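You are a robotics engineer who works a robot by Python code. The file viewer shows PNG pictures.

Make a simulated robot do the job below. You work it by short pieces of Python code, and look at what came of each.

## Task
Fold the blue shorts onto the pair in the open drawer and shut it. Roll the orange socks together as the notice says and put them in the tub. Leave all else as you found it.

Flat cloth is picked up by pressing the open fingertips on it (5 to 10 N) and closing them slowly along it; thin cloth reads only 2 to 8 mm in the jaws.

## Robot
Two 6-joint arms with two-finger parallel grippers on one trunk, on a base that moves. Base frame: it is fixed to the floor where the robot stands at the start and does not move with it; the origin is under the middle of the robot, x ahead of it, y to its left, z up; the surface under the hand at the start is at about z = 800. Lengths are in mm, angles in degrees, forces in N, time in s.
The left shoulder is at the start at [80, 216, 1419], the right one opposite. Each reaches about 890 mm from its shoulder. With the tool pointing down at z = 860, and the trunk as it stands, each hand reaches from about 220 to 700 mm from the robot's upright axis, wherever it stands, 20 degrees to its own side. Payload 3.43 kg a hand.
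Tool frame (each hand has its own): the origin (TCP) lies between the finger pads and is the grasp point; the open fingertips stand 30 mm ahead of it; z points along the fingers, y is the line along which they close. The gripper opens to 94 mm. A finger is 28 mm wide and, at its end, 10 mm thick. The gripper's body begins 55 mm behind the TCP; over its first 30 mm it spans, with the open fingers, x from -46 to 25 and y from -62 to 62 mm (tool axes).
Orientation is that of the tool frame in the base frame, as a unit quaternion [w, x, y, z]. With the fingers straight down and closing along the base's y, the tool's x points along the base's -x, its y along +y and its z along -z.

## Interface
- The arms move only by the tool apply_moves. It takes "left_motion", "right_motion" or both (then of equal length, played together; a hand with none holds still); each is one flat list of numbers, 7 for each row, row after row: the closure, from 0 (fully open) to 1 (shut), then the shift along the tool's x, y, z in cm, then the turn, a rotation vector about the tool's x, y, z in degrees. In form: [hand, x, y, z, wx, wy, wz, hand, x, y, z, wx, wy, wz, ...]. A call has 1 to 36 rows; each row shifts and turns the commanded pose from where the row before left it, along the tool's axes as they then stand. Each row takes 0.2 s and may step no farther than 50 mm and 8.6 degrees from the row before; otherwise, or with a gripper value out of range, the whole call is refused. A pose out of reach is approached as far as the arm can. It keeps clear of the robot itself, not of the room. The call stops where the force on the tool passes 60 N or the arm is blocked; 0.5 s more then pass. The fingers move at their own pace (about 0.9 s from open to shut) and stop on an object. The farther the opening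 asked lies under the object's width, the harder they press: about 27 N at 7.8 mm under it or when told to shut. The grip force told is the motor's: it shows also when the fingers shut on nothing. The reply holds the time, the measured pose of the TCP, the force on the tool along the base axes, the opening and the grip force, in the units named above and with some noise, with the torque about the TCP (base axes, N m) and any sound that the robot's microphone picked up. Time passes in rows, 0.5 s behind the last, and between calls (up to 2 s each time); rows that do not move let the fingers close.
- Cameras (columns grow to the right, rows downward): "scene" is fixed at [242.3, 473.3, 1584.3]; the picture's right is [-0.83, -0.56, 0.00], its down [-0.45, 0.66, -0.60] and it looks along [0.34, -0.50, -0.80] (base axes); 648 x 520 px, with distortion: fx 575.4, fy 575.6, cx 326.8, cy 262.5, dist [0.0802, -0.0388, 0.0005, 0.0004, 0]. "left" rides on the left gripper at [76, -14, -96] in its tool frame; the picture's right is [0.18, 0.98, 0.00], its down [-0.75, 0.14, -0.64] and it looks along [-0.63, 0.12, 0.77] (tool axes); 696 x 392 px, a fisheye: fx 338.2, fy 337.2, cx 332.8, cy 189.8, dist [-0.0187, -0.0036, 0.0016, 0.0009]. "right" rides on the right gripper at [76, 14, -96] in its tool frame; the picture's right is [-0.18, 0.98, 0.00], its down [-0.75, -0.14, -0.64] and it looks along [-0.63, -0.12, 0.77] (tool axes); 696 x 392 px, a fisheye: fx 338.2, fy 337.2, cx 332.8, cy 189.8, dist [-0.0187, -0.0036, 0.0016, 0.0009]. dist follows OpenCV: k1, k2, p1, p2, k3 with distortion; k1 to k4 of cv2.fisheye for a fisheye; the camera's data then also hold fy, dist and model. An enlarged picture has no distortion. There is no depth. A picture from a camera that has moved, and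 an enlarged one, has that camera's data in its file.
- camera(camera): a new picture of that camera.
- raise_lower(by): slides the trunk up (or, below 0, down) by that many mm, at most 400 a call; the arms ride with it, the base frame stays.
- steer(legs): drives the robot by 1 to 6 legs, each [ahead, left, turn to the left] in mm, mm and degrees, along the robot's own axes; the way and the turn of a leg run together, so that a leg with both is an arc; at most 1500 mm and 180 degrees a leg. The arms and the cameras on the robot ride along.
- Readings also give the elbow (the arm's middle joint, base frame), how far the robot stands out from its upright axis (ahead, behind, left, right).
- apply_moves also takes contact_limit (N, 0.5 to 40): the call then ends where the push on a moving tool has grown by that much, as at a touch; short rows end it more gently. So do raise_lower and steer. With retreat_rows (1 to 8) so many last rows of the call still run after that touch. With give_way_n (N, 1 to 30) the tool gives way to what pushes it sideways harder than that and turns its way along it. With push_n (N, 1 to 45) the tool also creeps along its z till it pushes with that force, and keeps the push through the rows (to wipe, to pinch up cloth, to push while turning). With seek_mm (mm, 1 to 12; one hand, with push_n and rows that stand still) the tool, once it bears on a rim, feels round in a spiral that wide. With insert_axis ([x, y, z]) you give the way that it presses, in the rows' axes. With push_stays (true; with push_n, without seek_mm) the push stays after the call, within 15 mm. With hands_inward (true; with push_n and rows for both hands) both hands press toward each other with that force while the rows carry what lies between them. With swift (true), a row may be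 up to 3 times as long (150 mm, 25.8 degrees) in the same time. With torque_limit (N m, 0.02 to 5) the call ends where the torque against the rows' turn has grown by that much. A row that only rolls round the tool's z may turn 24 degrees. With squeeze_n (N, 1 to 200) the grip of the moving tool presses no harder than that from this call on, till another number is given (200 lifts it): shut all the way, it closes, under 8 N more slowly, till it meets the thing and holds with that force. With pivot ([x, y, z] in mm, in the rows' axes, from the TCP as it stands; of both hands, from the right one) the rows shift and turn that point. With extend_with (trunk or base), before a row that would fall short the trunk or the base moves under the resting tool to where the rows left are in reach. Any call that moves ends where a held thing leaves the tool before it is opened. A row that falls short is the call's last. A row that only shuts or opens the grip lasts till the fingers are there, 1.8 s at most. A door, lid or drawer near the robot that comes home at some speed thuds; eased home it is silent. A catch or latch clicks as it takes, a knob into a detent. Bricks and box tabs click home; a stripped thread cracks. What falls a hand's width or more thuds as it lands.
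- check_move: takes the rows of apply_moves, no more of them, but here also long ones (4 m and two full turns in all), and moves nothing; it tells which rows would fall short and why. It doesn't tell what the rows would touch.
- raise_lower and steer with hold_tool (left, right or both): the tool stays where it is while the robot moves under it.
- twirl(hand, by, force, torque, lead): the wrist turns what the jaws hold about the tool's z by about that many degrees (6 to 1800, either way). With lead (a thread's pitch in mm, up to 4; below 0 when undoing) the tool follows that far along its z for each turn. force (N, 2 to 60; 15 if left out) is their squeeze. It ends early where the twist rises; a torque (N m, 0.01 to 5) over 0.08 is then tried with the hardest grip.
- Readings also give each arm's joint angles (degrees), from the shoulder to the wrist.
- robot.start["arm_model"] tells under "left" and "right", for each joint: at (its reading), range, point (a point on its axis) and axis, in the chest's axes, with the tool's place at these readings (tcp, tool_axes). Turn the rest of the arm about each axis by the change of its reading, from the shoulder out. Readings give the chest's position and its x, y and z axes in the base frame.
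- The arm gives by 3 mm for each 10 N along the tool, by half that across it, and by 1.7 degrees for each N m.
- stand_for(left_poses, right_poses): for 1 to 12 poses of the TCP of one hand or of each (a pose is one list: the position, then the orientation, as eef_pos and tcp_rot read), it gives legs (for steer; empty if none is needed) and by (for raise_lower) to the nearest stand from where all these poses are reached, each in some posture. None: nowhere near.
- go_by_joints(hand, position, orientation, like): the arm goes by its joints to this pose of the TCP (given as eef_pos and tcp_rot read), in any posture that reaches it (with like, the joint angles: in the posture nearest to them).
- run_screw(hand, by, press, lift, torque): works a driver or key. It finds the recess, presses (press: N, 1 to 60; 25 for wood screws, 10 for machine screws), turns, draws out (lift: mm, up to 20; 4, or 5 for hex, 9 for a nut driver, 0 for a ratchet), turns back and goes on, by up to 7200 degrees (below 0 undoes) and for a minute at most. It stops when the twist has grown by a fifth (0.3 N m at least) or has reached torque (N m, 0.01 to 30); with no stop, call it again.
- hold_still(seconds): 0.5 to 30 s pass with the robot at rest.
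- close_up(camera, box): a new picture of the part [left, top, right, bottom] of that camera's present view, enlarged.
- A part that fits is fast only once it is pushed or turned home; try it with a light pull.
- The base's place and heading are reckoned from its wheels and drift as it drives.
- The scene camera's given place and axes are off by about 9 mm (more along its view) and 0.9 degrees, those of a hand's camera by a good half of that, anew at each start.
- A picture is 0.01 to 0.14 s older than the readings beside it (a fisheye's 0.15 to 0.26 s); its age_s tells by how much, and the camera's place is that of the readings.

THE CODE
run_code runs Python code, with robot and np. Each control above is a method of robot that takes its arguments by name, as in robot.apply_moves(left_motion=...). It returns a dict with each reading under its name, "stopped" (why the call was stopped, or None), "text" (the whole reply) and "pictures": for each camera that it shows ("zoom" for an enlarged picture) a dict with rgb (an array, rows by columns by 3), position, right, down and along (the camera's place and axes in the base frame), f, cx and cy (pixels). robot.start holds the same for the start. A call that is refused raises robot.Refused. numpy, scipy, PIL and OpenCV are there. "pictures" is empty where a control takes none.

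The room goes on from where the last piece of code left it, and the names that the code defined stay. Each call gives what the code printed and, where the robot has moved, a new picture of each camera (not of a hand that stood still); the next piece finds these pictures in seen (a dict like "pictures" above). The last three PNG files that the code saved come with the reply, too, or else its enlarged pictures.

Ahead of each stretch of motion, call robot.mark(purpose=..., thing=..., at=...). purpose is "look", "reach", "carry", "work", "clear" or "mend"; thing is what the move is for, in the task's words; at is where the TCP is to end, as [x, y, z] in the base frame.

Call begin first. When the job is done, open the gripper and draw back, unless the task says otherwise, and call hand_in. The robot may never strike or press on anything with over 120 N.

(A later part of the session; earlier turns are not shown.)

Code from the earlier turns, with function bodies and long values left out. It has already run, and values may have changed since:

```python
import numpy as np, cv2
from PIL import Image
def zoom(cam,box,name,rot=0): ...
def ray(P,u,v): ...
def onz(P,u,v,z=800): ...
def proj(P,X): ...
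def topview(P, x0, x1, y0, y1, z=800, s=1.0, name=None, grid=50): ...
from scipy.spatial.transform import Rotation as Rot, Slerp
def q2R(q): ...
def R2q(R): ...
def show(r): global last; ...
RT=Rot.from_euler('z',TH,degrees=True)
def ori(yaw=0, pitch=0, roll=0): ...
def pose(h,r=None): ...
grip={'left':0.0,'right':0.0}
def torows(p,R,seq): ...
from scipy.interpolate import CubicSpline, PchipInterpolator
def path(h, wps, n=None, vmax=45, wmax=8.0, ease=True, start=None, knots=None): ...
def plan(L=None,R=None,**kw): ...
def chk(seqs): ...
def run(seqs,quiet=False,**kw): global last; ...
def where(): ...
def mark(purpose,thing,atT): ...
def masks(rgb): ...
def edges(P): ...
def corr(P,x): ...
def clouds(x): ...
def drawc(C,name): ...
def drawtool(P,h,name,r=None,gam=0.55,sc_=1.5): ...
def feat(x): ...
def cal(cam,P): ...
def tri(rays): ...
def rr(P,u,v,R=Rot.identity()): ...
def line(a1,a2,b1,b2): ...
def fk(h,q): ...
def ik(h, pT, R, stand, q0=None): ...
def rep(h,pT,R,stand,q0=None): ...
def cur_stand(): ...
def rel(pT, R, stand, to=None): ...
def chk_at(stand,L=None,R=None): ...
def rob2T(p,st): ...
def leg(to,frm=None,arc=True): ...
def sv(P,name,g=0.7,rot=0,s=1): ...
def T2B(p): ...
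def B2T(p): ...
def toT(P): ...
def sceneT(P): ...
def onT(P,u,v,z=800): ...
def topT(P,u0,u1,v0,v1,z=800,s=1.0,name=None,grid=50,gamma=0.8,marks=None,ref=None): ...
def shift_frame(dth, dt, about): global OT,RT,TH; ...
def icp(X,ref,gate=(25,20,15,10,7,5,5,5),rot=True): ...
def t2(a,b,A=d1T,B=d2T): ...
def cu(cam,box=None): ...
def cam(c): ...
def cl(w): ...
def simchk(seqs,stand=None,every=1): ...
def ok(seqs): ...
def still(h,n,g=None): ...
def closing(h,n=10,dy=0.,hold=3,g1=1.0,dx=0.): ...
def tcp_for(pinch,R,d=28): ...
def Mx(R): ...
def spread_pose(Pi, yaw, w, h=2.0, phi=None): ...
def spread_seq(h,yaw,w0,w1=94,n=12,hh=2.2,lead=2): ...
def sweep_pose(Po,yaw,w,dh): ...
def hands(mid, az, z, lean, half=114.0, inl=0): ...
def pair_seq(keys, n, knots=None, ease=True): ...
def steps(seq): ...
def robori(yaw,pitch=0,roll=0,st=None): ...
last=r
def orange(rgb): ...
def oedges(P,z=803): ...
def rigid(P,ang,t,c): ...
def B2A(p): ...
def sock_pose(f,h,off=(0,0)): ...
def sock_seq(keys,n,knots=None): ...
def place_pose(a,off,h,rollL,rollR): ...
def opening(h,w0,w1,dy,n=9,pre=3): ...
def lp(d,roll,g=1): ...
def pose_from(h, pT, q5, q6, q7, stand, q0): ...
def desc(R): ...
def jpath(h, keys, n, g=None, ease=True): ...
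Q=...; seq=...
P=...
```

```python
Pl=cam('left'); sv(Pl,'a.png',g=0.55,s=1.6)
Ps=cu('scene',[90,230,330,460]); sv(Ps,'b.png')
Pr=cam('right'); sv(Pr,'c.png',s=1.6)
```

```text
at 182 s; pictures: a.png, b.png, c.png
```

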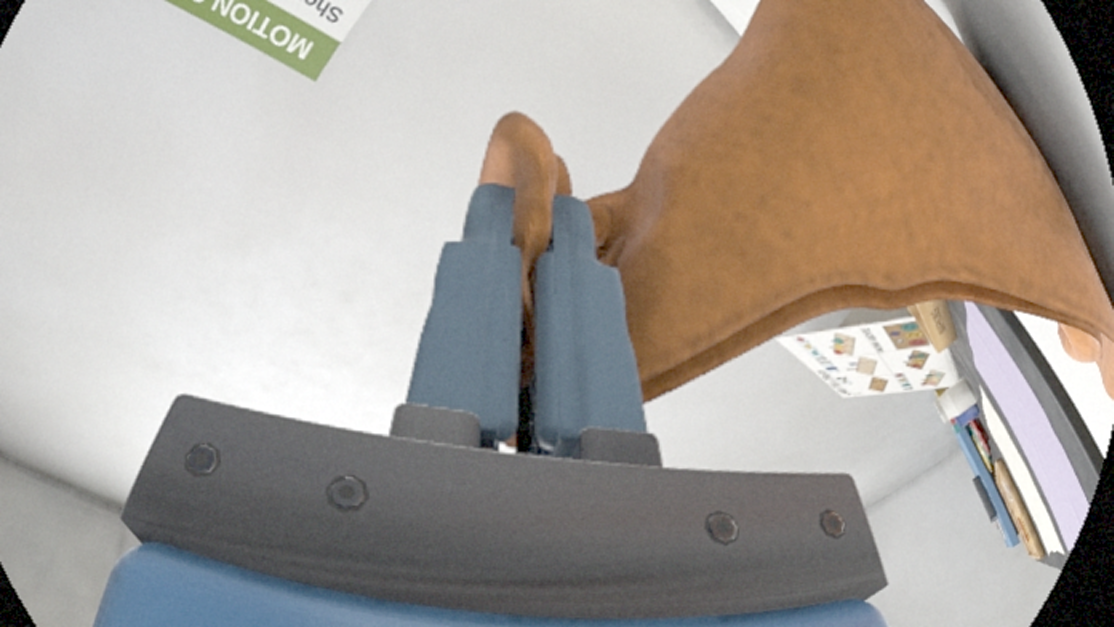

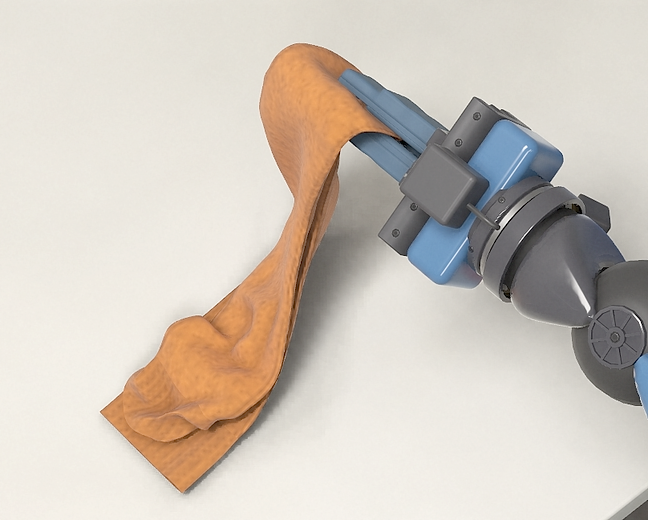

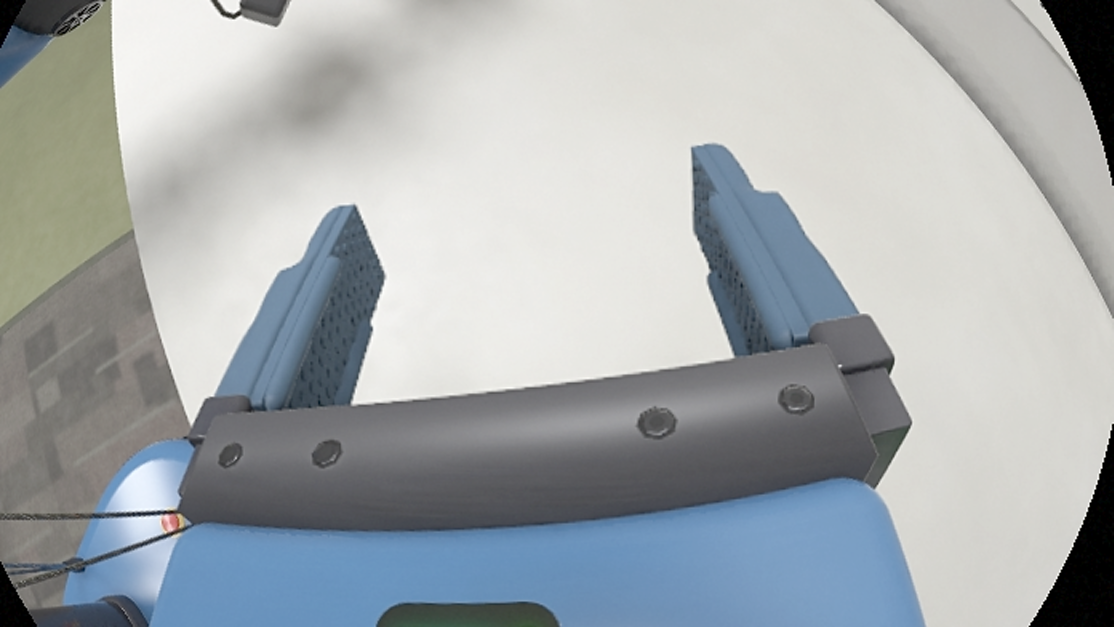

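```python
def curve3(Pa,A,Pb,B,n=200):
    A=np.array(A,float);B=np.array(B,float)
    t=np.linspace(0,len(B)-1,n);Bd=np.c_[np.interp(t,range(len(B)),B[:,0]),np.interp(t,range(len(B)),B[:,1])]
    rb=ray(Pb,Bd[:,0],Bd[:,1]);out=[]
    for a in A:
        ra=ray(Pa,a[0],a[1])[0];best=None
        for k,d in enumerate(rb):
            p,e=tri([(np.array(Pa['position']),ra),(np.array(Pb['position']),d)])
            if best is None or e[0]<best[1]: best=(p,e[0],k)
        out.append(best)
    return out
def inTool(h,pT):
    p,R=pose(h);return Mx(R).T@(np.array(pT)-B2T(p))
A=[(400,140),(375,133),(350,138),(340,155),(338,175),(330,205),(322,232),(303,275),(292,330)]
B=np.array([(600,420),(645,398),(700,365),(760,335),(820,308),(880,303),(940,298),(1000,308),(1060,322),(1110,340)])/1.6
for p,e,k in curve3(Ps,A,Pl,B): print(np.round(p),'e %.1f'%e,k,'tool',np.round(inTool('left',p)))
print([np.round(onT(Ps,*p)) for p in [(99,411),(181,492),(262,405)]])
```

```text
[469. 357. 948.] e 9.1 0 tool [ -4.   8. -20.]
[477. 367. 956.] e 9.1 0 tool [-15.  12. -11.]
[482. 379. 961.] e 5.9 0 tool [-25.  19.  -4.]
[481. 385. 960.] e 0.6 0 tool [-27.  24.  -4.]
[481. 389. 943.] e 0.1 27 tool [-15.  36.  -3.]
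[483. 397. 916.] e 0.0 66 tool [ 4. 57.  1.]
[482. 407. 896.] e 0.1 96 tool [17. 75.  1.]
[478. 428. 873.] e 0.1 131 tool [ 26. 105.   0.]
[463. 449. 849.] e 0.0 166 tool [ 35. 137. -10.]
[array([517., 565., 800.]), array([440., 550., 800.]), array([457., 485., 800.])]
at 182 s; pictures: none, as the robot has not moved
```

```python
seq,Q=jpath('left',[((492,356,952),(-105,-10,82.7)),((494,360,958),(-159,-10,82.7))],15)
steps(seq);print(np.round(Q[::3]),np.round([desc(s[1]) for s in seq['left'][::3]]))
if ok(seq):
    mark('work','orange socks, roll up from the toes',(494,360,958))
    run(seq)
    Ps=cu('scene',[90,220,330,450]); sv(Ps,'a.png')
    Pl=cam('left'); sv(Pl,'b.png',g=0.55,s=1.6)
```

```text
left max step 1.1 7.8
[[   3.    1.    0.   93.  -56.   -9.   83.]
 [   2.    2.    0.   91.  -78.  -10.   83.]
 [   2.    2.    0.   90. -102.  -10.   83.]
 [   3.    2.    0.   88. -125.  -10.   83.]
 [   4.    3.    0.   87. -149.  -10.   83.]] [[  9.   1. 153.]
 [ 10.  -1. 176.]
 [ 11.  -4. 199.]
 [ 10.  -6. 222.]
 [  8.  -8. 246.]]
rows 15 check: every row is in reach
stopped None | time_s 185.0 | robot x, y, heading [-125.5, 126.8, -17.3] | chest position [-124.8, 125.6, 1326.8] | stands out [680.0, 400.0, 370.0, 340.0] | 
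left [577.9 199.4 957.6] [0.632 0.44  0.481 0.419] F [-4.5, 0.1, -3.2] w 7.2 g 9.1 J [5.3, 2.6, 0.0, 87.0, -161.8, -9.6, 85.7] elb [67.0, 297.0, 967.0]
right [398.1 -62.9 925.9] [-0.084  0.763  0.381  0.515] F [-0.3, 1.8, -1.5] w 93.9 g 0.0 J [-7.0, 2.6, 0.0, 103.6, 46.5, -62.2, 111.3] elb [-60.0, -114.0, 967.0]
TEXT: left joints allow a turn about the tool's z of: [260.0, -90.0]
left T [493.6 360.2 957.6] x [-0.09  0.97 -0.24] y [-0.17  0.22  0.96] z [0.98 0.12 0.15] elbT [-24. 312. 967.]
right T [393.5  58.4 925.9] x [0.03 0.53 0.85] y [ 0.83 -0.48  0.26] z [ 0.55  0.7  -0.46] elbT [ -33. -118.  967.]
baseT [-162.2   95.6] -1.2 chest z 1326.8
at 185 s; pictures: scene, left, a.png, b.png
```

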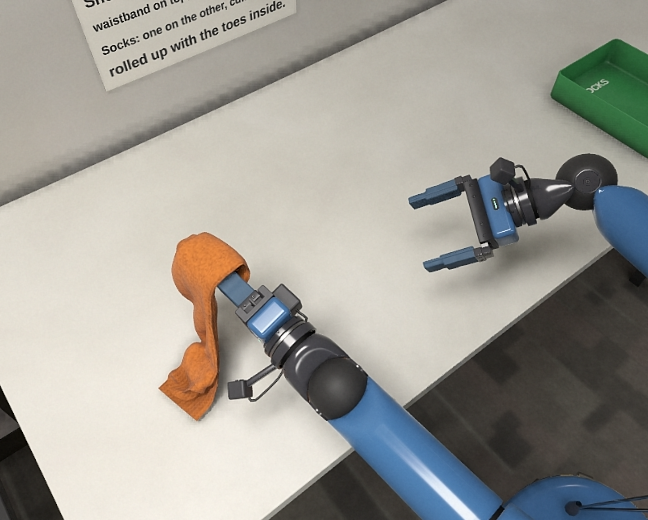

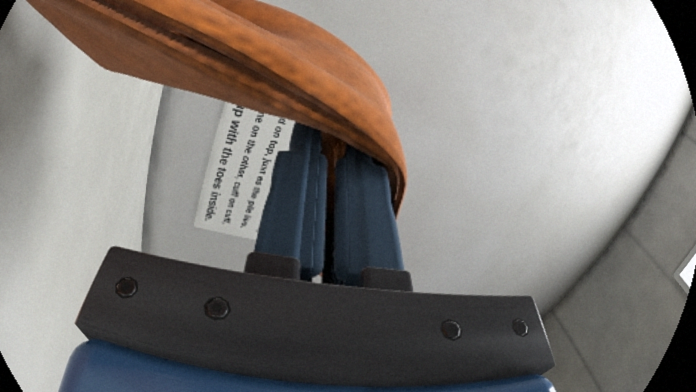

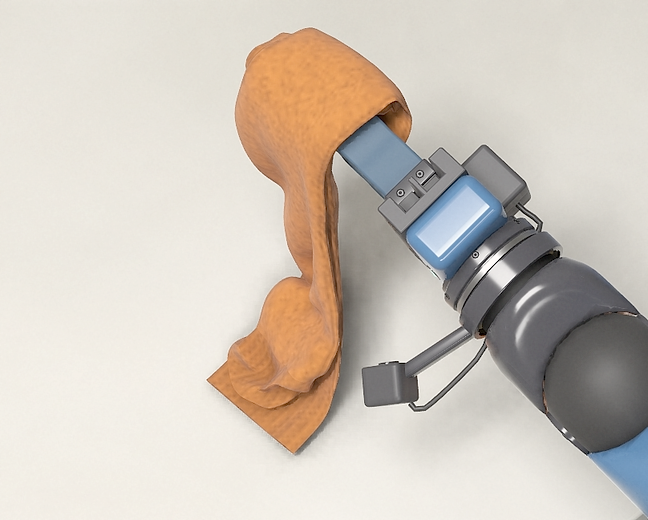

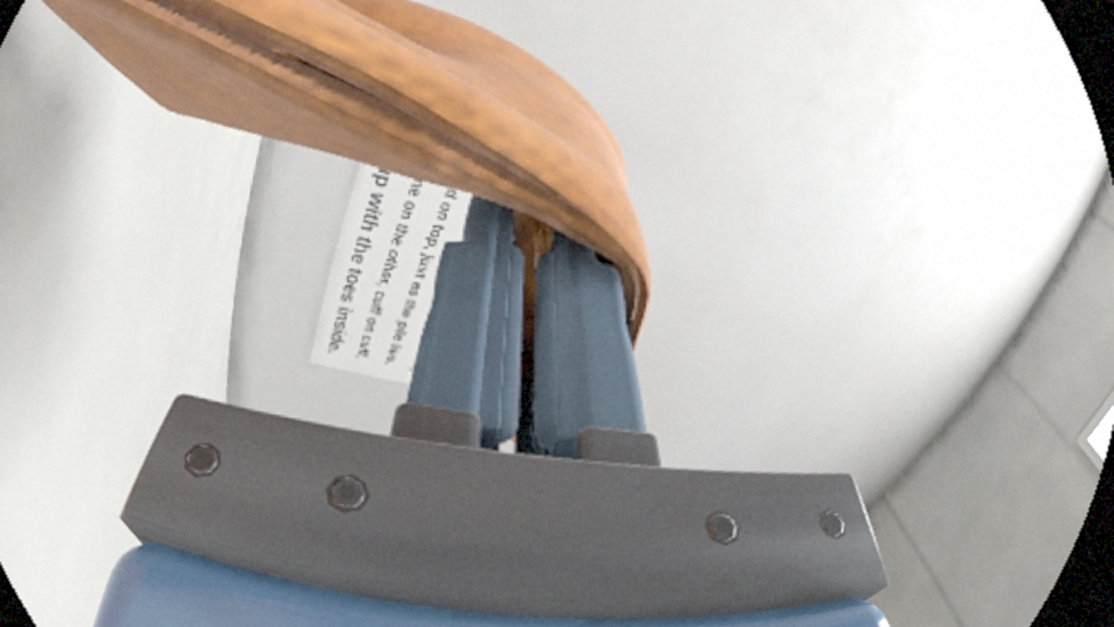

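```python
A=[(395,100),(370,120),(340,143),(333,160),(335,200),(340,240),(341,290),(342,330),(335,380)]
B=np.array([(640,340),(640,290),(605,255),(560,228),(500,195),(420,150),(330,95),(240,50),(150,10)])/1.6
for p,e,k in curve3(Ps,A,Pl,B): print(np.round(p),'e %.1f'%e,k,'tool',np.round(inTool('left',p)))
print([np.round(onT(Ps,*p)) for p in [(207,380),(296,454),(330,410)]])
P=cu('right',[60,0,300,135]); sv(P,'a.png')
```

```text
[492. 349. 991.] e 11.2 0 tool [-19.  30.   2.]
[489. 360. 986.] e 3.9 0 tool [-7. 28. -0.]
[490. 376. 978.] e 0.0 24 tool [11. 24.  1.]
[492. 381. 963.] e 0.0 59 tool [19. 10.  2.]
[486. 389. 936.] e 0.0 106 tool [ 34. -13.  -8.]
[472. 398. 918.] e 0.0 133 tool [ 47. -26. -23.]
[461. 409. 887.] e 0.7 199 tool [ 67. -51. -37.]
[430. 420. 902.] e 5.6 199 tool [ 76. -29. -63.]
[399. 436. 909.] e 11.5 0 tool [ 93. -13. -91.]
[array([506., 495., 800.]), array([429., 477., 800.]), array([440., 445., 800.])]
at 185 s; pictures: a.png
```

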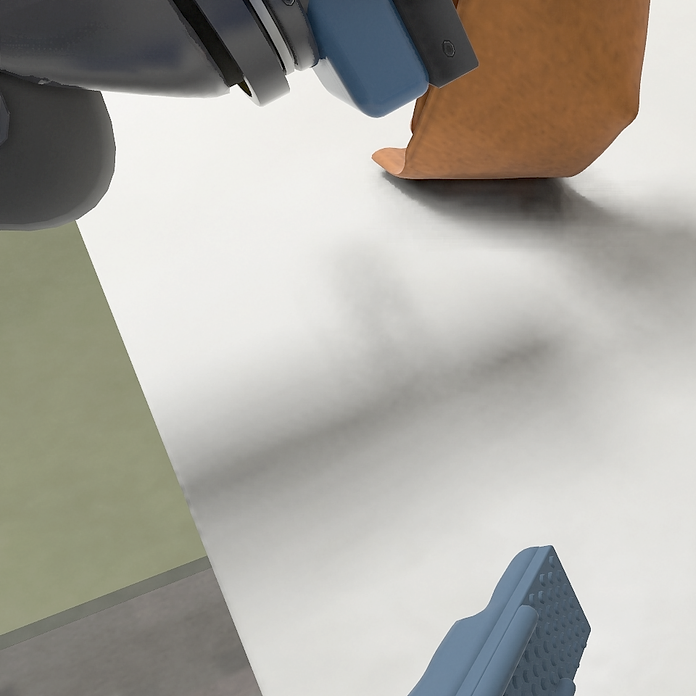

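```python
seq,Q=jpath('left',[((478,352,948),(-160,14,80)),((460,340,940),(-160,31,45)),((450,330,938),(-160,33,-5))],16)
steps(seq);print(np.round(Q[::2]),np.round([desc(s[1]) for s in seq['left'][::2]]))
if ok(seq):
    mark('work','orange socks, roll up from the toes',(450,330,938))
    run(seq)
    Ps=cu('scene',[130,230,350,440]); sv(Ps,'a.png')
    Pl=cam('left'); sv(Pl,'b.png',g=0.55,s=1.6)
    Pr=cu('right',[60,0,300,135]); sv(Pr,'c.png')
```

```text
left max step 6.3 8.6
[[   6.    2.    0.   89. -161.   -6.   86.]
 [   7.    0.    0.   96. -160.    9.   82.]
 [   8.   -1.    0.  100. -160.   19.   75.]
 [   8.   -1.    0.  103. -160.   27.   60.]
 [   8.   -2.    0.  104. -160.   31.   44.]
 [   8.   -2.    0.  105. -160.   32.   29.]
 [   8.   -3.    0.  106. -160.   33.   13.]
 [   8.   -3.    0.  106. -160.   33.   -2.]] [[  6.  -6. 256.]
 [  3.   3. 258.]
 [  0.   9. 265.]
 [ -2.  14. 280.]
 [ -3.  16. 296.]
 [ -4.  17. 311.]
 [ -5.  17. 326.]
 [ -5.  18. 341.]]
rows 16 check: every row is in reach
stopped None | time_s 189.1 | robot x, y, heading [-125.5, 126.8, -17.3] | chest position [-124.8, 125.6, 1326.8] | stands out [640.0, 400.0, 370.0, 340.0] | 
left [528.3 182.4 937.7] [ 0.182  0.805 -0.04   0.563] F [-4.4, -2.9, -2.3] w 7.2 g 9.0 J [7.6, -3.2, 0.0, 106.3, -160.1, 32.4, -5.3] elb [32.0, 305.0, 963.0]
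right [398.1 -62.9 925.9] [-0.084  0.763  0.381  0.515] F [-1.3, 0.7, -2.4] w 93.9 g 0.0 J [-7.0, 2.6, 0.0, 103.6, 46.5, -62.2, 111.3] elb [-60.0, -113.0, 967.0]
TEXT: left joints allow a turn about the tool's z of: [160.0, -170.0]
left T [450.6 330.1 937.7] x [0.31 0.24 0.92] y [-0.   -0.97  0.25] z [ 0.95 -0.08 -0.3 ] elbT [-60. 310. 963.]
right T [393.5  58.4 925.9] x [0.03 0.53 0.85] y [ 0.83 -0.48  0.26] z [ 0.55  0.7  -0.46] elbT [ -33. -117.  967.]
baseT [-162.2   95.6] -1.2 chest z 1326.8
at 189 s; pictures: scene, left, a.png, b.png, c.png
```

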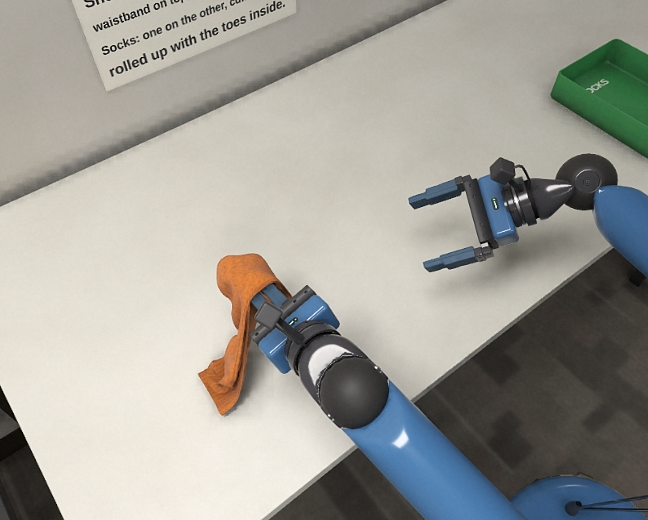

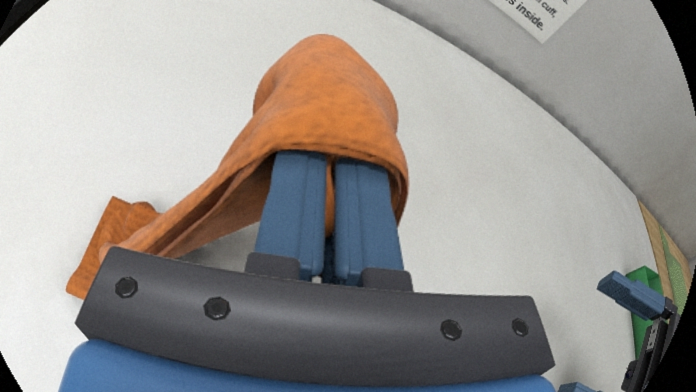

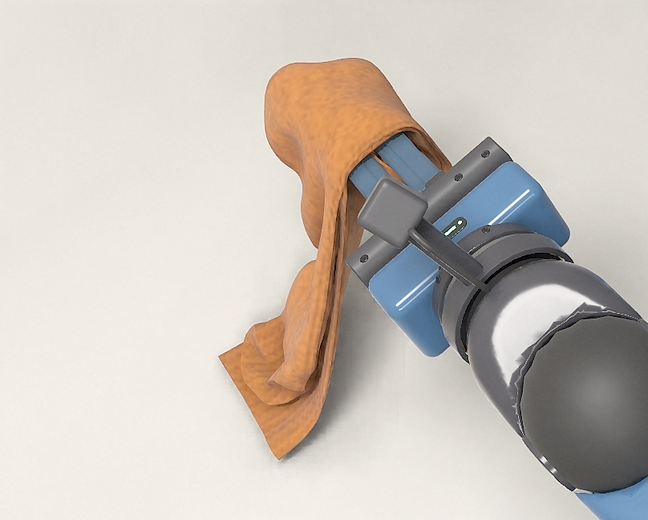

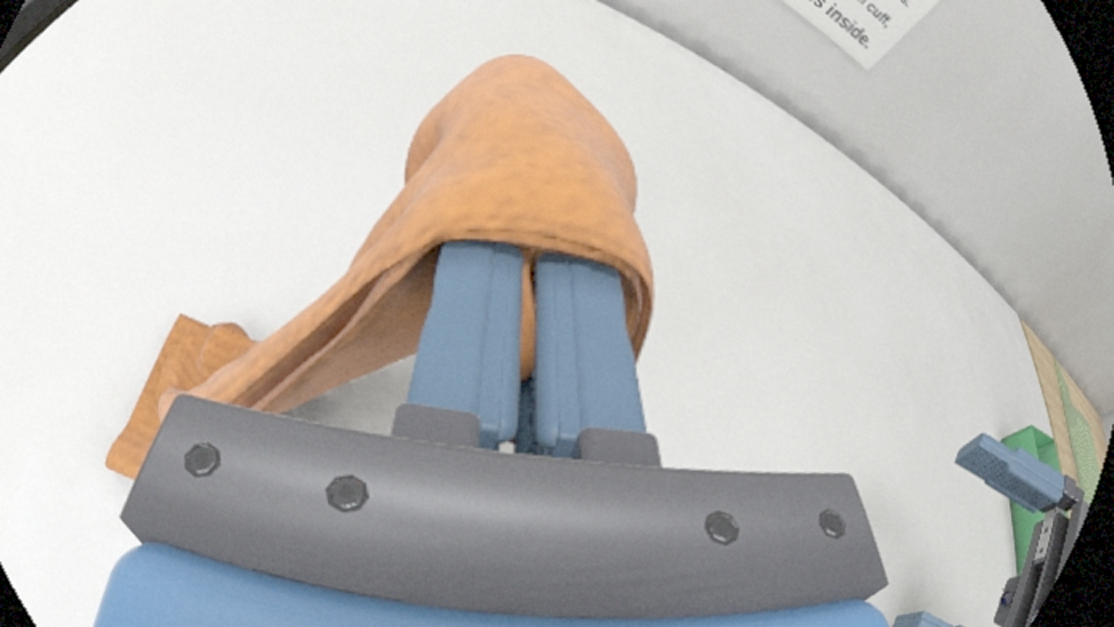

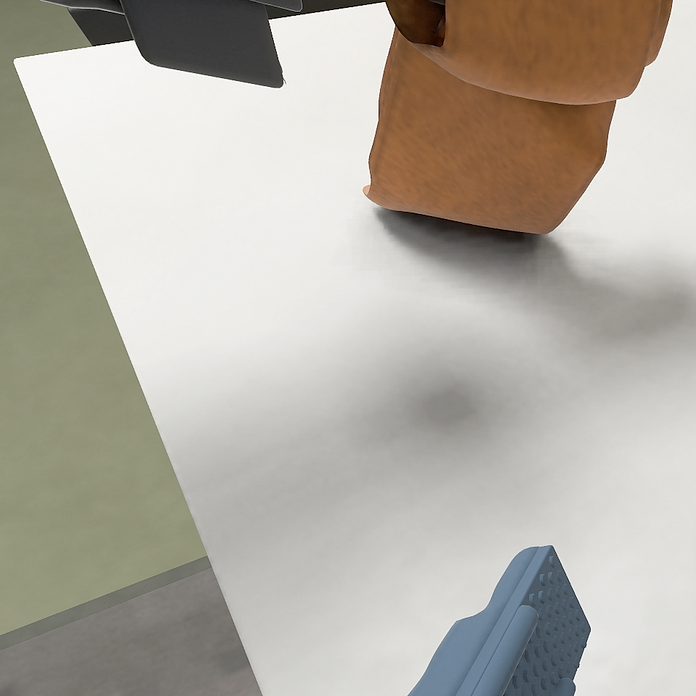

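```python
A=[(415,130),(390,130),(365,150),(347,175),(335,220),(328,270),(322,320),(318,370)]
B=np.array([(650,300),(620,262),(560,245),(500,237),(450,238),(400,262),(340,305),(280,355),(220,397)])/1.6
for p,e,k in curve3(Ps,A,Pl,B): print(np.round(p),'e %.1f'%e,k,'tool',np.round(inTool('left',p)))
def tr(*a):
    p,e=tri([(np.array(P['position']),ray(P,*uv)[0]) for P,uv in a]);return p,e
for a,b in [((218,355),(180,315)),((279,460),(106,465))]:
    p,e=tr((Ps,a),(Pl,np.array(b)/1.6));print(np.round(p),np.round(e,1),np.round(inTool('left',p)))
print(np.round(onT(Pr,365,195)),np.round(onT(Pr,545,235)))
```

```text
[461. 307. 949.] e 0.1 11 tool [ 8. 25.  8.]
[477. 313. 935.] e 0.1 39 tool [ 2. 16. 27.]
[478. 330. 930.] e 0.1 67 tool [ 1. -1. 28.]
[469. 347. 934.] e 0.1 98 tool [  6. -18.  17.]
[459. 364. 917.] e 0.2 140 tool [ -9. -38.  11.]
[447. 379. 896.] e 0.1 171 tool [-28. -58.   5.]
[433. 395. 881.] e 0.6 199 tool [-43. -77.  -5.]
[ 285.  459. 1157.] e 0.1 2 tool [ 181.  -71. -233.]
[485. 441. 808.] [1. 1.] [ -82. -140.   63.]
[409. 449. 813.] [0.6 0.6] [-100. -146.  -11.]
[409. 461. 800.] [486. 384. 800.]
at 189 s; pictures: none, as the robot has not moved
```

```python
def mand(H,inc,rho):
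    z=np.array([np.cos(np.radians(H))*np.cos(np.radians(inc)),np.sin(np.radians(H))*np.cos(np.radians(inc)),-np.sin(np.radians(inc))])
    up=np.array([0,0,1.])-z[2]*z;up/=np.linalg.norm(up);rt=np.cross(z,up)
    x=up*np.cos(np.radians(rho))+rt*np.sin(np.radians(rho))
    return RT*Rot.from_matrix(np.c_[x,np.cross(z,x),z])
st=cur_stand();res=[]
for cz in [1327,1400]:
  s2=[st[0],st[1],st[2],cz]
  for pT in [(380,-40,935),(380,-100,935),(330,-100,935),(330,-40,935),(380,20,935),(420,-60,935),(330,-160,935)]:
    for H in [-35,-50,-65]:
        for inc in [10]:
            R0=mand(H,inc,100);q,e,W,C=ik('left',pT,R0,s2,[-25,10,0,90,-140,30,-130])
            if e>1: continue
            rho=100+(q[6]+168)
            pr=np.array(pT)+50*Mx(R0)[:,2]+[0,0,8]
            best=None
            for phi in [0,10,20,30]:
                qr,er,Wr,Cr=ik('right',pr,ori(H,-5,phi),s2)
                if er<1 and qr[5]>-111: best=(phi,qr,Wr);break
            if best: print(cz,pT,H,'rho %.0f'%rho,'qL',np.round(q[[0,1,3,4,5]]),'elb',np.round(C[3][:2]),'phi',best[0],'qR',np.round(best[1][[0,1,3,4,5,6]]),'score %.0f'%(rho-best[0]))
```

```text
1327 (380, -40, 935) -50 rho 119 qL [ -29.    4.   93. -131.   26.] elb [134. 185.] phi 20 qR [   1.   21.   99.   18. -107.   54.] score 99
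1327 (380, -40, 935) -65 rho 98 qL [ -23.    8.   88. -111.   44.] elb [161. 181.] phi 20 qR [  -0.   17.  104.   14. -105.   68.] score 78
1327 (380, -100, 935) -50 rho 130 qL [ -37.    9.   86. -142.   20.] elb [157. 158.] phi 20 qR [   8.   22.   98.   19. -109.   48.] score 110
1327 (380, -100, 935) -65 rho 100 qL [ -30.   13.   82. -114.   37.] elb [181. 157.] phi 20 qR [   8.   18.  103.   16. -106.   62.] score 80
1327 (330, -100, 935) -50 rho 144 qL [ -41.    3.   94. -156.   19.] elb [123. 178.] phi 30 qR [  13.   11.  111.   28. -105.   46.] score 114
1327 (330, -100, 935) -65 rho 106 qL [ -34.    6.   91. -119.   34.] elb [142. 174.] phi 20 qR [   9.   11.  113.   17. -110.   62.] score 86
1327 (330, -40, 935) -50 rho 128 qL [ -34.   -3.  101. -140.   23.] elb [ 96. 204.] phi 20 qR [   1.   14.  110.   18. -110.   55.] score 108
1327 (330, -40, 935) -65 rho 102 qL [ -26.    1.   97. -115.   41.] elb [119. 196.] phi 20 qR [   0.   10.  114.   14. -108.   69.] score 82
1327 (380, 20, 935) -50 rho 110 qL [ -21.   -0.   98. -122.   33.] elb [113. 203.] phi 20 qR [  -7.   21.   98.   16. -105.   61.] score 90
1327 (420, -60, 935) -50 rho 115 qL [ -29.   11.   84. -128.   25.] elb [173. 164.] phi 10 qR [   0.   31.   84.   11. -110.   52.] score 105
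1327 (330, -160, 935) -65 rho 109 qL [ -40.   12.   83. -123.   28.] elb [165. 143.] phi 30 qR [  21.    9.  113.   26. -103.   52.] score 79
1400 (330, -100, 935) -50 rho 104 qL [ -41.    5.   79. -117.    8.] elb [129. 172.] phi 10 qR [   6.   14.   96.   11. -107.   46.] score 94
1400 (330, -40, 935) -50 rho 96 qL [ -34.   -2.   86. -110.   16.] elb [102. 201.] phi 10 qR [  -2.   14.   97.   11. -106.   54.] score 86
1400 (380, 20, 935) -35 rho 125 qL [ -29.   -1.   86. -138.    6.] elb [104. 202.] phi 0 qR [ -12.   30.   72.    4. -106.   47.] score 125
1400 (330, -160, 935) -50 rho 126 qL [ -47.   12.   70. -139.    2.] elb [155. 134.] phi 10 qR [  13.   16.   94.   12. -108.   39.] score 116
at 189 s; pictures: none, as the robot has not moved
```

```python
for cz in [1327,1360]:
  s2=[st[0],st[1],st[2],cz]
  for pT in [(440,-40,935),(440,20,935),(470,60,935),(420,-100,935),(400,20,935),(440,80,935),(440,20,965),(470,0,965)]:
    for q6 in [12,20]:
        q,R0,e,W=pose_from('left',pT,-160,q6,-168,s2,[-25,10,0,90,0,0,0])
        H,inc,rho=desc(R0)
        pr=np.array(pT)+50*Mx(R0)[:,2]+[0,0,8]
        best=None
        for phi in [0,5,10,15,20,25,30]:
            qr,er,Wr,Cr=ik('right',pr,ori(H,8-inc,phi),s2)
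            if er<1 and qr[5]>-112: best=(phi,qr,Wr);break
        if best: print(cz,pT,'H %.0f inc %.0f rho %.0f'%(H,inc,rho),'qL',np.round(q[[0,1,3,4,5]]),'phi',best[0],'qR',np.round(best[1][[0,1,3,4,5,6]]),'score %.0f'%(rho-best[0]))
```

```text
1327 (440, -40, 935) H -37 inc 7 rho 148 qL [ -31.   11.   83. -160.   12.] phi 0 qR [  -7.   39.   71.   -0. -109.   42.] score 148
1327 (440, -40, 935) H -39 inc 12 rho 148 qL [ -31.   11.   86. -160.   20.] phi 0 qR [  -5.   41.   67.    3. -111.   44.] score 148
1327 (440, 20, 935) H -32 inc 7 rho 148 qL [ -27.    5.   89. -160.   12.] phi 0 qR [ -13.   41.   68.   -1. -107.   43.] score 148
1327 (440, 20, 935) H -34 inc 11 rho 148 qL [ -26.    6.   92. -160.   20.] phi 0 qR [ -12.   43.   64.    2. -108.   45.] score 148
1327 (470, 60, 935) H -27 inc 7 rho 148 qL [ -22.    7.   88. -160.   12.] phi 0 qR [ -16.   50.   51.   -1. -100.   42.] score 148
1327 (470, 60, 935) H -29 inc 12 rho 148 qL [ -21.    7.   90. -160.   20.] phi 0 qR [ -15.   52.   45.    2. -100.   43.] score 148
1327 (420, -100, 935) H -42 inc 8 rho 148 qL [ -37.   14.   79. -160.   12.] phi 5 qR [   2.   33.   81.    4. -111.   41.] score 143
1327 (420, -100, 935) H -44 inc 13 rho 148 qL [ -36.   14.   81. -160.   20.] phi 10 qR [   4.   33.   81.   12. -110.   43.] score 138
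1327 (400, 20, 935) H -34 inc 6 rho 148 qL [ -28.   -0.   95. -160.   12.] phi 5 qR [ -13.   31.   84.    2. -111.   46.] score 143
1327 (400, 20, 935) H -36 inc 11 rho 148 qL [ -28.    0.   98. -160.   20.] phi 10 qR [ -10.   31.   84.   10. -110.   48.] score 138
1327 (440, 80, 935) H -27 inc 6 rho 148 qL [ -21.    1.   94. -160.   12.] phi 0 qR [ -19.   44.   62.   -1. -104.   44.] score 148
1327 (440, 80, 935) H -28 inc 11 rho 148 qL [ -20.    2.   96. -160.   20.] phi 0 qR [ -18.   46.   57.    2. -105.   45.] score 148
1327 (440, 20, 965) H -32 inc 3 rho 148 qL [ -27.    5.   93. -160.   12.] phi 0 qR [ -14.   41.   74.   -3. -111.   43.] score 148
1327 (440, 20, 965) H -34 inc 8 rho 148 qL [ -26.    6.   95. -160.   20.] phi 5 qR [ -11.   40.   74.    4. -111.   45.] score 143
1327 (470, 0, 965) H -32 inc 4 rho 148 qL [ -27.   11.   86. -160.   12.] phi 0 qR [ -11.   46.   64.   -3. -107.   41.] score 148
1327 (470, 0, 965) H -34 inc 9 rho 148 qL [ -26.   12.   88. -160.   20.] phi 0 qR [ -10.   48.   59.    1. -108.   43.] score 148
1360 (440, -40, 935) H -37 inc 11 rho 148 qL [ -31.   11.   79. -160.   12.] phi 0 qR [  -6.   40.   63.    2. -105.   42.] score 148
1360 (440, -40, 935) H -39 inc 16 rho 147 qL [ -31.   12.   81. -160.   20.] phi 0 qR [  -5.   42.   58.    6. -106.   43.] score 147
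1360 (440, 20, 935) H -32 inc 10 rho 148 qL [ -27.    6.   85. -160.   12.] phi 0 qR [ -12.   41.   60.    2. -103.   43.] score 148
1360 (440, 20, 935) H -34 inc 15 rho 147 qL [ -26.    6.   87. -160.   20.] phi 0 qR [ -11.   44.   55.    5. -103.   45.] score 147
1360 (470, 60, 935) H -27 inc 11 rho 148 qL [ -22.    7.   83. -160.   12.] phi 0 qR [-16.  52.  39.   2. -93.  42.] score 148
1360 (470, 60, 935) H -29 inc 15 rho 147 qL [ -21.    8.   86. -160.   20.] phi 0 qR [-14.  57.  28.   5. -91.  42.] score 147
1360 (420, -100, 935) H -42 inc 12 rho 148 qL [ -37.   15.   75. -160.   12.] phi 0 qR [   1.   35.   71.    3. -109.   41.] score 148
1360 (420, -100, 935) H -44 inc 17 rho 147 qL [ -36.   15.   77. -160.   20.] phi 0 qR [   2.   37.   67.    6. -110.   43.] score 147
1360 (400, 20, 935) H -34 inc 10 rho 148 qL [ -28.    0.   91. -160.   12.] phi 0 qR [ -13.   33.   74.    1. -109.   46.] score 148
1360 (400, 20, 935) H -36 inc 14 rho 147 qL [ -28.    1.   94. -160.   20.] phi 0 qR [ -12.   35.   71.    5. -110.   48.] score 147
1360 (440, 80, 935) H -27 inc 10 rho 148 qL [ -21.    2.   90. -160.   12.] phi 0 qR [-18.  45.  53.   1. -99.  44.] score 148
1360 (440, 80, 935) H -28 inc 14 rho 147 qL [ -20.    2.   92. -160.   20.] phi 0 qR [-17.  48.  47.   5. -99.  45.] score 147
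1360 (440, 20, 965) H -32 inc 7 rho 148 qL [ -27.    5.   89. -160.   12.] phi 0 qR [ -13.   41.   67.   -1. -107.   43.] score 148
1360 (440, 20, 965) H -34 inc 12 rho 148 qL [ -26.    6.   91. -160.   20.] phi 0 qR [ -12.   43.   63.    3. -108.   45.] score 148
1360 (470, 0, 965) H -32 inc 8 rho 148 qL [ -27.   11.   82. -160.   12.] phi 0 qR [ -10.   47.   56.   -0. -103.   41.] score 148
1360 (470, 0, 965) H -34 inc 13 rho 148 qL [ -26.   12.   84. -160.   20.] phi 0 qR [  -9.   49.   50.    3. -103.   43.] score 148
at 189 s; pictures: none, as the robot has not moved
```

```python
from scipy.spatial import cKDTree
def boxpts(x0,x1,y0,y1,z0,z1,d=8):
    g=[np.linspace(a,b,max(2,int((b-a)/d)+1)) for a,b in ((x0,x1),(y0,y1),(z0,z1))]
    return np.array(np.meshgrid(*g)).reshape(3,-1).T
def hand_pts(h,w):
    s=-1 if h=='left' else 1
    P=[boxpts(-14,14,w/2,w/2+10,0,30),boxpts(-14,14,-w/2-10,-w/2,0,30),boxpts(-14,14,w/2,w/2+17,-55,0),boxpts(-14,14,-w/2-17,-w/2,-55,0),
       boxpts(-46,25,-25,25,-90,-55),boxpts(-25,25,-64,64,-85,-55),boxpts(-32,32,-62,62,-125,-85),boxpts(-42,42,-42,42,-250,-125,12),
       boxpts(66,112,s*14-20,s*14+20,-132,-88),boxpts(30,90,s*8-8,s*8+8,-150,-115)]
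    return np.vstack(P)
def hworld(h,pB,R,w): return B2T(pB)+hand_pts(h,w)@Mx(R).T
def gap(sL,sR,roll=True):
    A=hworld('left',sL[0],sL[1],8);B=hworld('right',sR[0],sR[1],94*(1-sR[2]))
    d=cKDTree(A).query(B)[0].min()
    Cc=B2T(sL[0])+boxpts(-28,28,-28,28,-5,90)@Mx(sL[1]).T
    return round(d),round(cKDTree(Cc).query(B)[0].min()),round(A[:,2].min())
N=26
seqL,Q=jpath('left',[((450,285,941),(-160,32,-70)),((448,195,943),(-160,29,-138)),((446,90,943),(-160,25,-166)),((445,-10,940),(-160,20,-168))],N)
pe,Re=B2T(seqL['left'][-1][0]),seqL['left'][-1][1];H,inc,rho=desc(Re);print(H,inc,rho)
pc=pe+50*Mx(Re)[:,2]
Rp=ori(H,-4,27);pp=pc-105*Mx(Rp)[:,2];print(np.round(pc),np.round(pp))
rep('right',pp,Rp,cur_stand())
Rmid=Slerp([0,1],Rot.concatenate([pose('right')[1],Rp]))(0.55)
seqR=path('right',[((425,-35,1000),Rmid,0),(pp,Rp,0)],n=N,knots=[0.45,1])
seq={'left':seqL['left'],'right':seqR};steps(seq);simchk({'right':seqR})
print([gap(a,b) for a,b in zip(seq['left'],seq['right'])])
print(np.round([desc(s[1]) for s in seq['left'][::3]]));print(ok(seq))
```

```text
-36.05820662689531 11.202666063537123 147.73161267467856
[485. -39. 930.] [ 463.  -82. 1024.]
right err 0.0 q [   4.   34.   93.   27. -113.   44.] elbowT [ 144. -141. 1046.] elbow rob [ 311. -230.] wristT [ 420. -165. 1206.]
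left max step 31.7 10.5
right max step 13.7 4.0
right max err 0.0 qmin [  -6.    3.   93.   27. -113.   44.] qmax [  5.  34. 105.  47. -64. 110.] elbow z min 967
[(162, 202, 906), (171, 212, 909), (182, 223, 910), (190, 230, 908), (194, 233, 907), (200, 235, 906), (207, 238, 903), (216, 240, 899), (216, 240, 895), (208, 241, 893), (202, 241, 892), (198, 238, 891), (196, 230, 892), (196, 220, 894), (194, 210, 895), (192, 199, 892), (192, 189, 891), (195, 177, 891), (184, 163, 892), (166, 145, 885), (141, 121, 874), (115, 93, 869), (93, 71, 867), (76, 55, 864), (68, 49, 862), (67, 50, 861)]
[[ -5.  17. 348.]
 [ -6.  17.  10.]
 [ -8.  17.  33.]
 [-10.  17.  55.]
 [-12.  16.  78.]
 [-15.  15. 101.]
 [-20.  15. 124.]
 [-28.  13. 146.]
 [-35.  11. 148.]]
rows 26 check: every row is in reach
True
at 189 s; pictures: scene
```

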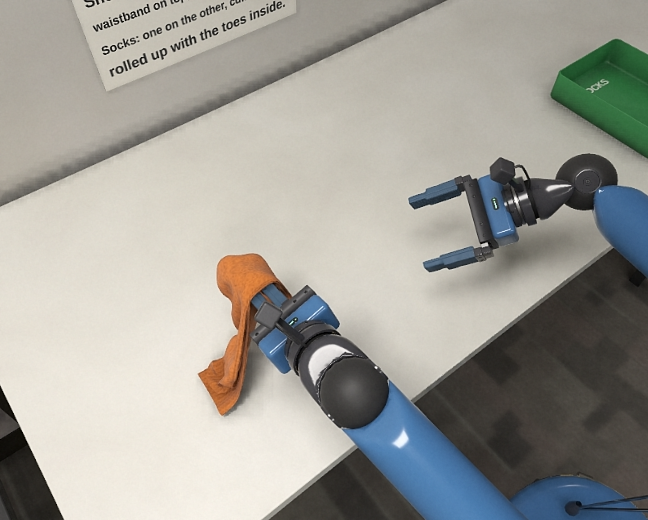

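```python
N=33
seqL,Q=jpath('left',[((450,285,941),(-160,32,-70)),((448,195,943),(-160,29,-138)),((446,90,943),(-160,25,-166)),((445,-10,940),(-160,20,-168))],N)
Rp=ori(H,-4,30);pp=pc-100*Mx(Rp)[:,2]
Rmid=Slerp([0,1],Rot.concatenate([pose('right')[1],Rp]))(0.55)
seqR=path('right',[((425,-35,1000),Rmid,0),(pp,Rp,0)],n=N,knots=[0.45,1])
seq={'left':seqL['left'],'right':seqR};steps(seq);simchk({'right':seqR})
print(min(gap(a,b)[1] for a,b in zip(seq['left'],seq['right'])))
if ok(seq):
    mark('work','orange socks, roll up to the cuffs',(445,-10,940))
    run(seq)
    Ps=cu('scene',[380,90,560,260]); sv(Ps,'a.png')
    Pl=cam('left'); sv(Pl,'b.png',g=0.55,s=1.6)
    Pr=cam('right'); sv(Pr,'c.png',s=1.6)
```

```text
left max step 25.0 8.1
right max step 10.9 3.1
right max err 0.0 qmin [  -6.    3.   94.   30. -110.   43.] qmax [  6.  32. 105.  47. -64. 110.] elbow z min 967
44
rows 33 check: every row is in reach
stopped None | time_s 196.1 | robot x, y, heading [-125.5, 126.8, -17.3] | chest position [-124.9, 125.3, 1326.8] | stands out [670.0, 400.0, 370.0, 340.0] | 
left [ 428.1 -143.3  941.6] [ 0.47   0.131  0.761 -0.427] F [-0.2, -2.4, 2.3] w 7.2 g 9.2 J [-28.1, 8.7, 0.0, 89.2, -160.4, 20.2, -167.3] elb [80.0, 243.0, 974.0]
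right [ 423.2 -218.5 1015.2] [0.083 0.416 0.87  0.251] F [-1.1, 0.6, 1.3] w 93.9 g 0.0 J [5.0, 31.5, 0.0, 94.1, 30.3, -110.4, 43.5] elb [92.0, -188.0, 1037.0]
TEXT: left joints allow a turn about the tool's z of: [0.0, -340.0] / right joints allow a turn about the tool's z of: [120.0, -210.0]
left T [444.6 -10.6 941.6] x [-0.45 -0.34 -0.83] y [ 0.41  0.74 -0.53] z [ 0.79 -0.58 -0.19] elbT [  3. 264. 974.]
right T [ 460.7  -84.2 1015.2] x [-0.83  0.56  0.06] y [0.51 0.7  0.51] z [ 0.24  0.45 -0.86] elbT [ 134. -147. 1037.]
baseT [-162.2   95.6] -1.2 chest z 1326.8
at 198 s; pictures: scene, right, left, a.png, b.png, c.png
```

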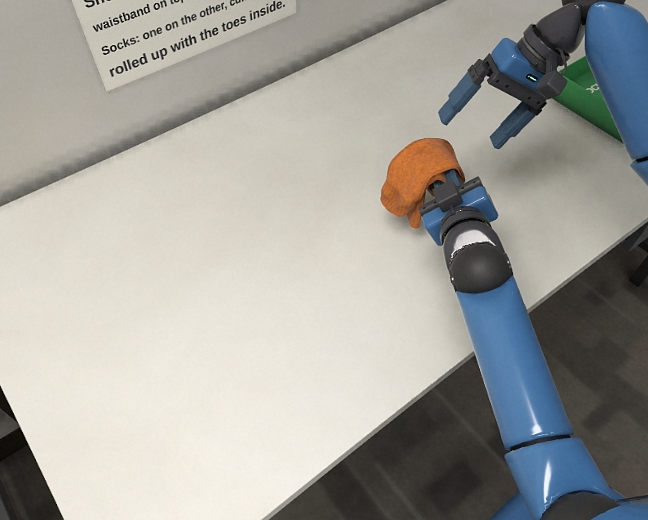

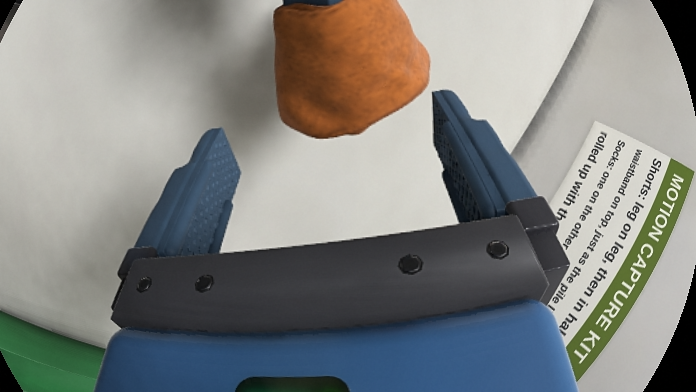

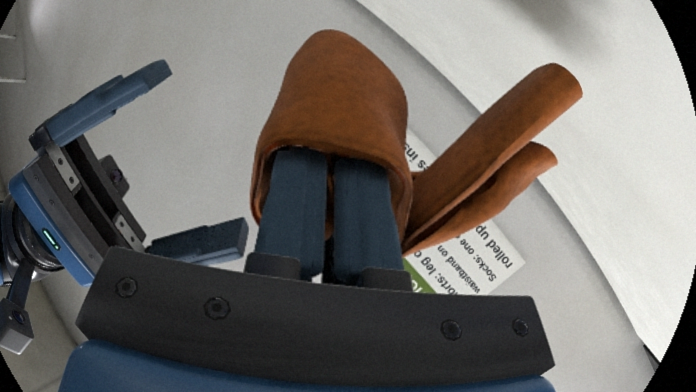

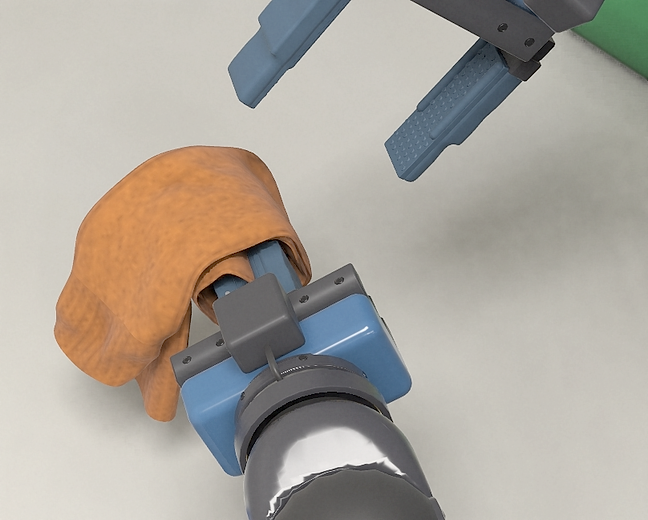

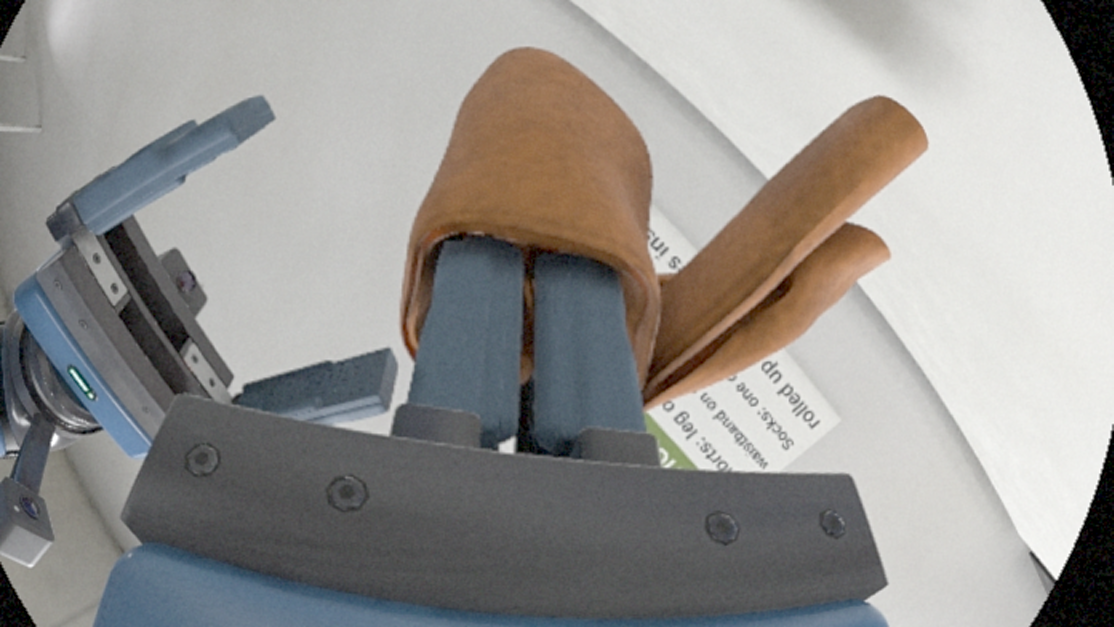

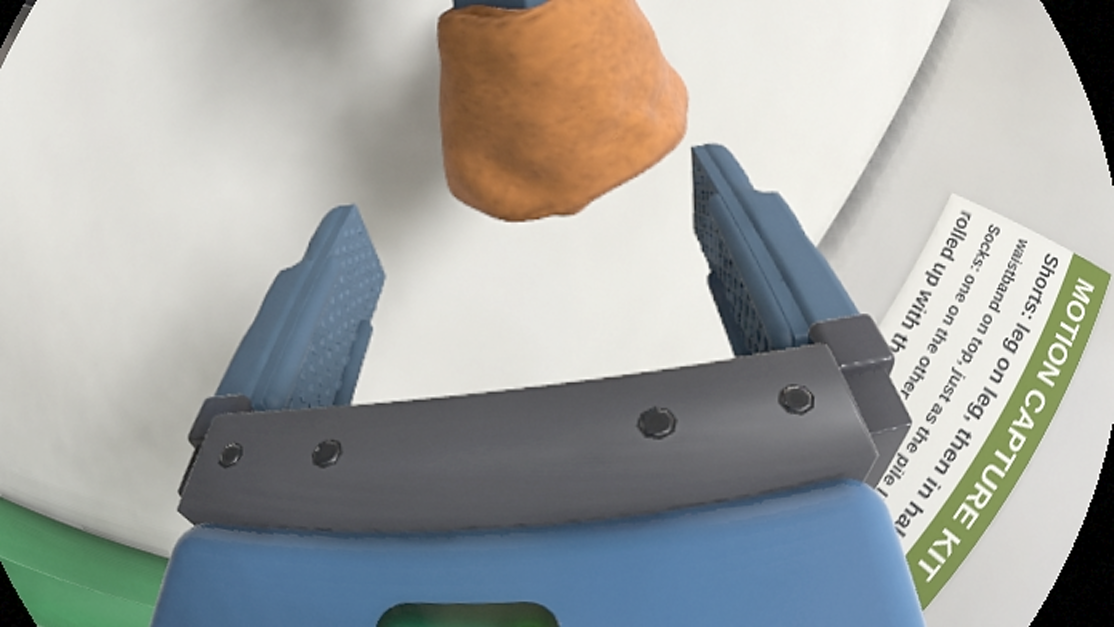

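```python
for a,b in [((165,420),(928,145)),((110,385),(890,255))]:
    p,e=tr((Ps,a),(Pl,np.array(b)/1.6));print(np.round(p),np.round(e,1),np.round(inTool('left',p)))
def masks(P):
    hsv=cv2.cvtColor(P['rgb'],cv2.COLOR_RGB2HSV).astype(int)
    og=(hsv[...,0]>4)&(hsv[...,0]<22)&(hsv[...,1]>90)
    bg=(hsv[...,1]<50)&(hsv[...,2]>125)
    return og,bg
def hull(Ps_,X):
    keep=np.ones(len(X),bool)
    for P in Ps_:
        og,bg=masks(P);uv=np.round(proj(P,X)).astype(int);hh,ww=og.shape
        ins=(uv[:,0]>=0)&(uv[:,0]<ww)&(uv[:,1]>=0)&(uv[:,1]<hh)
        k=np.ones(len(X),bool);k[ins]=~bg[uv[ins,1],uv[ins,0]];keep&=k
    return keep
pL,RL=pose('left');pLT=B2T(pL);H,inc,rho=desc(RL);M0=Mx(mand(H,inc,0)) # x up, y right, z along
rows_=[]
for zz in [0,20,35,50,65,80]:
    a,b=np.meshgrid(np.arange(70,-130,-1.),np.arange(-110,70,1.),indexing='ij')
    X=pLT+np.c_[a.ravel(),b.ravel(),np.full(a.size,zz)]@M0.T
    k=hull([Ps,Pl,Pr],X).reshape(a.shape)
    im=np.full(a.shape+(3,),255,np.uint8);im[k]=(230,130,40)
    for g in range(-120,71,20): im[70-g if 0<=70-g<200 else 0,:]=(180,180,255) if g else (0,0,255)
    for g in range(-100,70,20): im[:,g+110]=(180,180,255) if g else (0,0,255)
    im=cv2.resize(im,None,fx=2,fy=2,interpolation=0);cv2.putText(im,'z=%d'%zz,(5,20),0,0.7,(0,0,0),2);rows_.append(im)
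Image.fromarray(np.vstack([np.hstack(rows_[:3]),np.hstack(rows_[3:])])).save('a.png')
P2=cu('scene',[370,125,480,235]); sv(P2,'b.png')
P3=cu('left',[230,0,610,280]); sv(P3,'c.png',g=0.5)
```

```text
[464.  26. 845.] [0.6 0.6] [59. 87. 13.]
[490.  45. 864.] [0.3 0.3] [ 25. 101.  19.]
at 198 s; pictures: a.png, b.png, c.png
```

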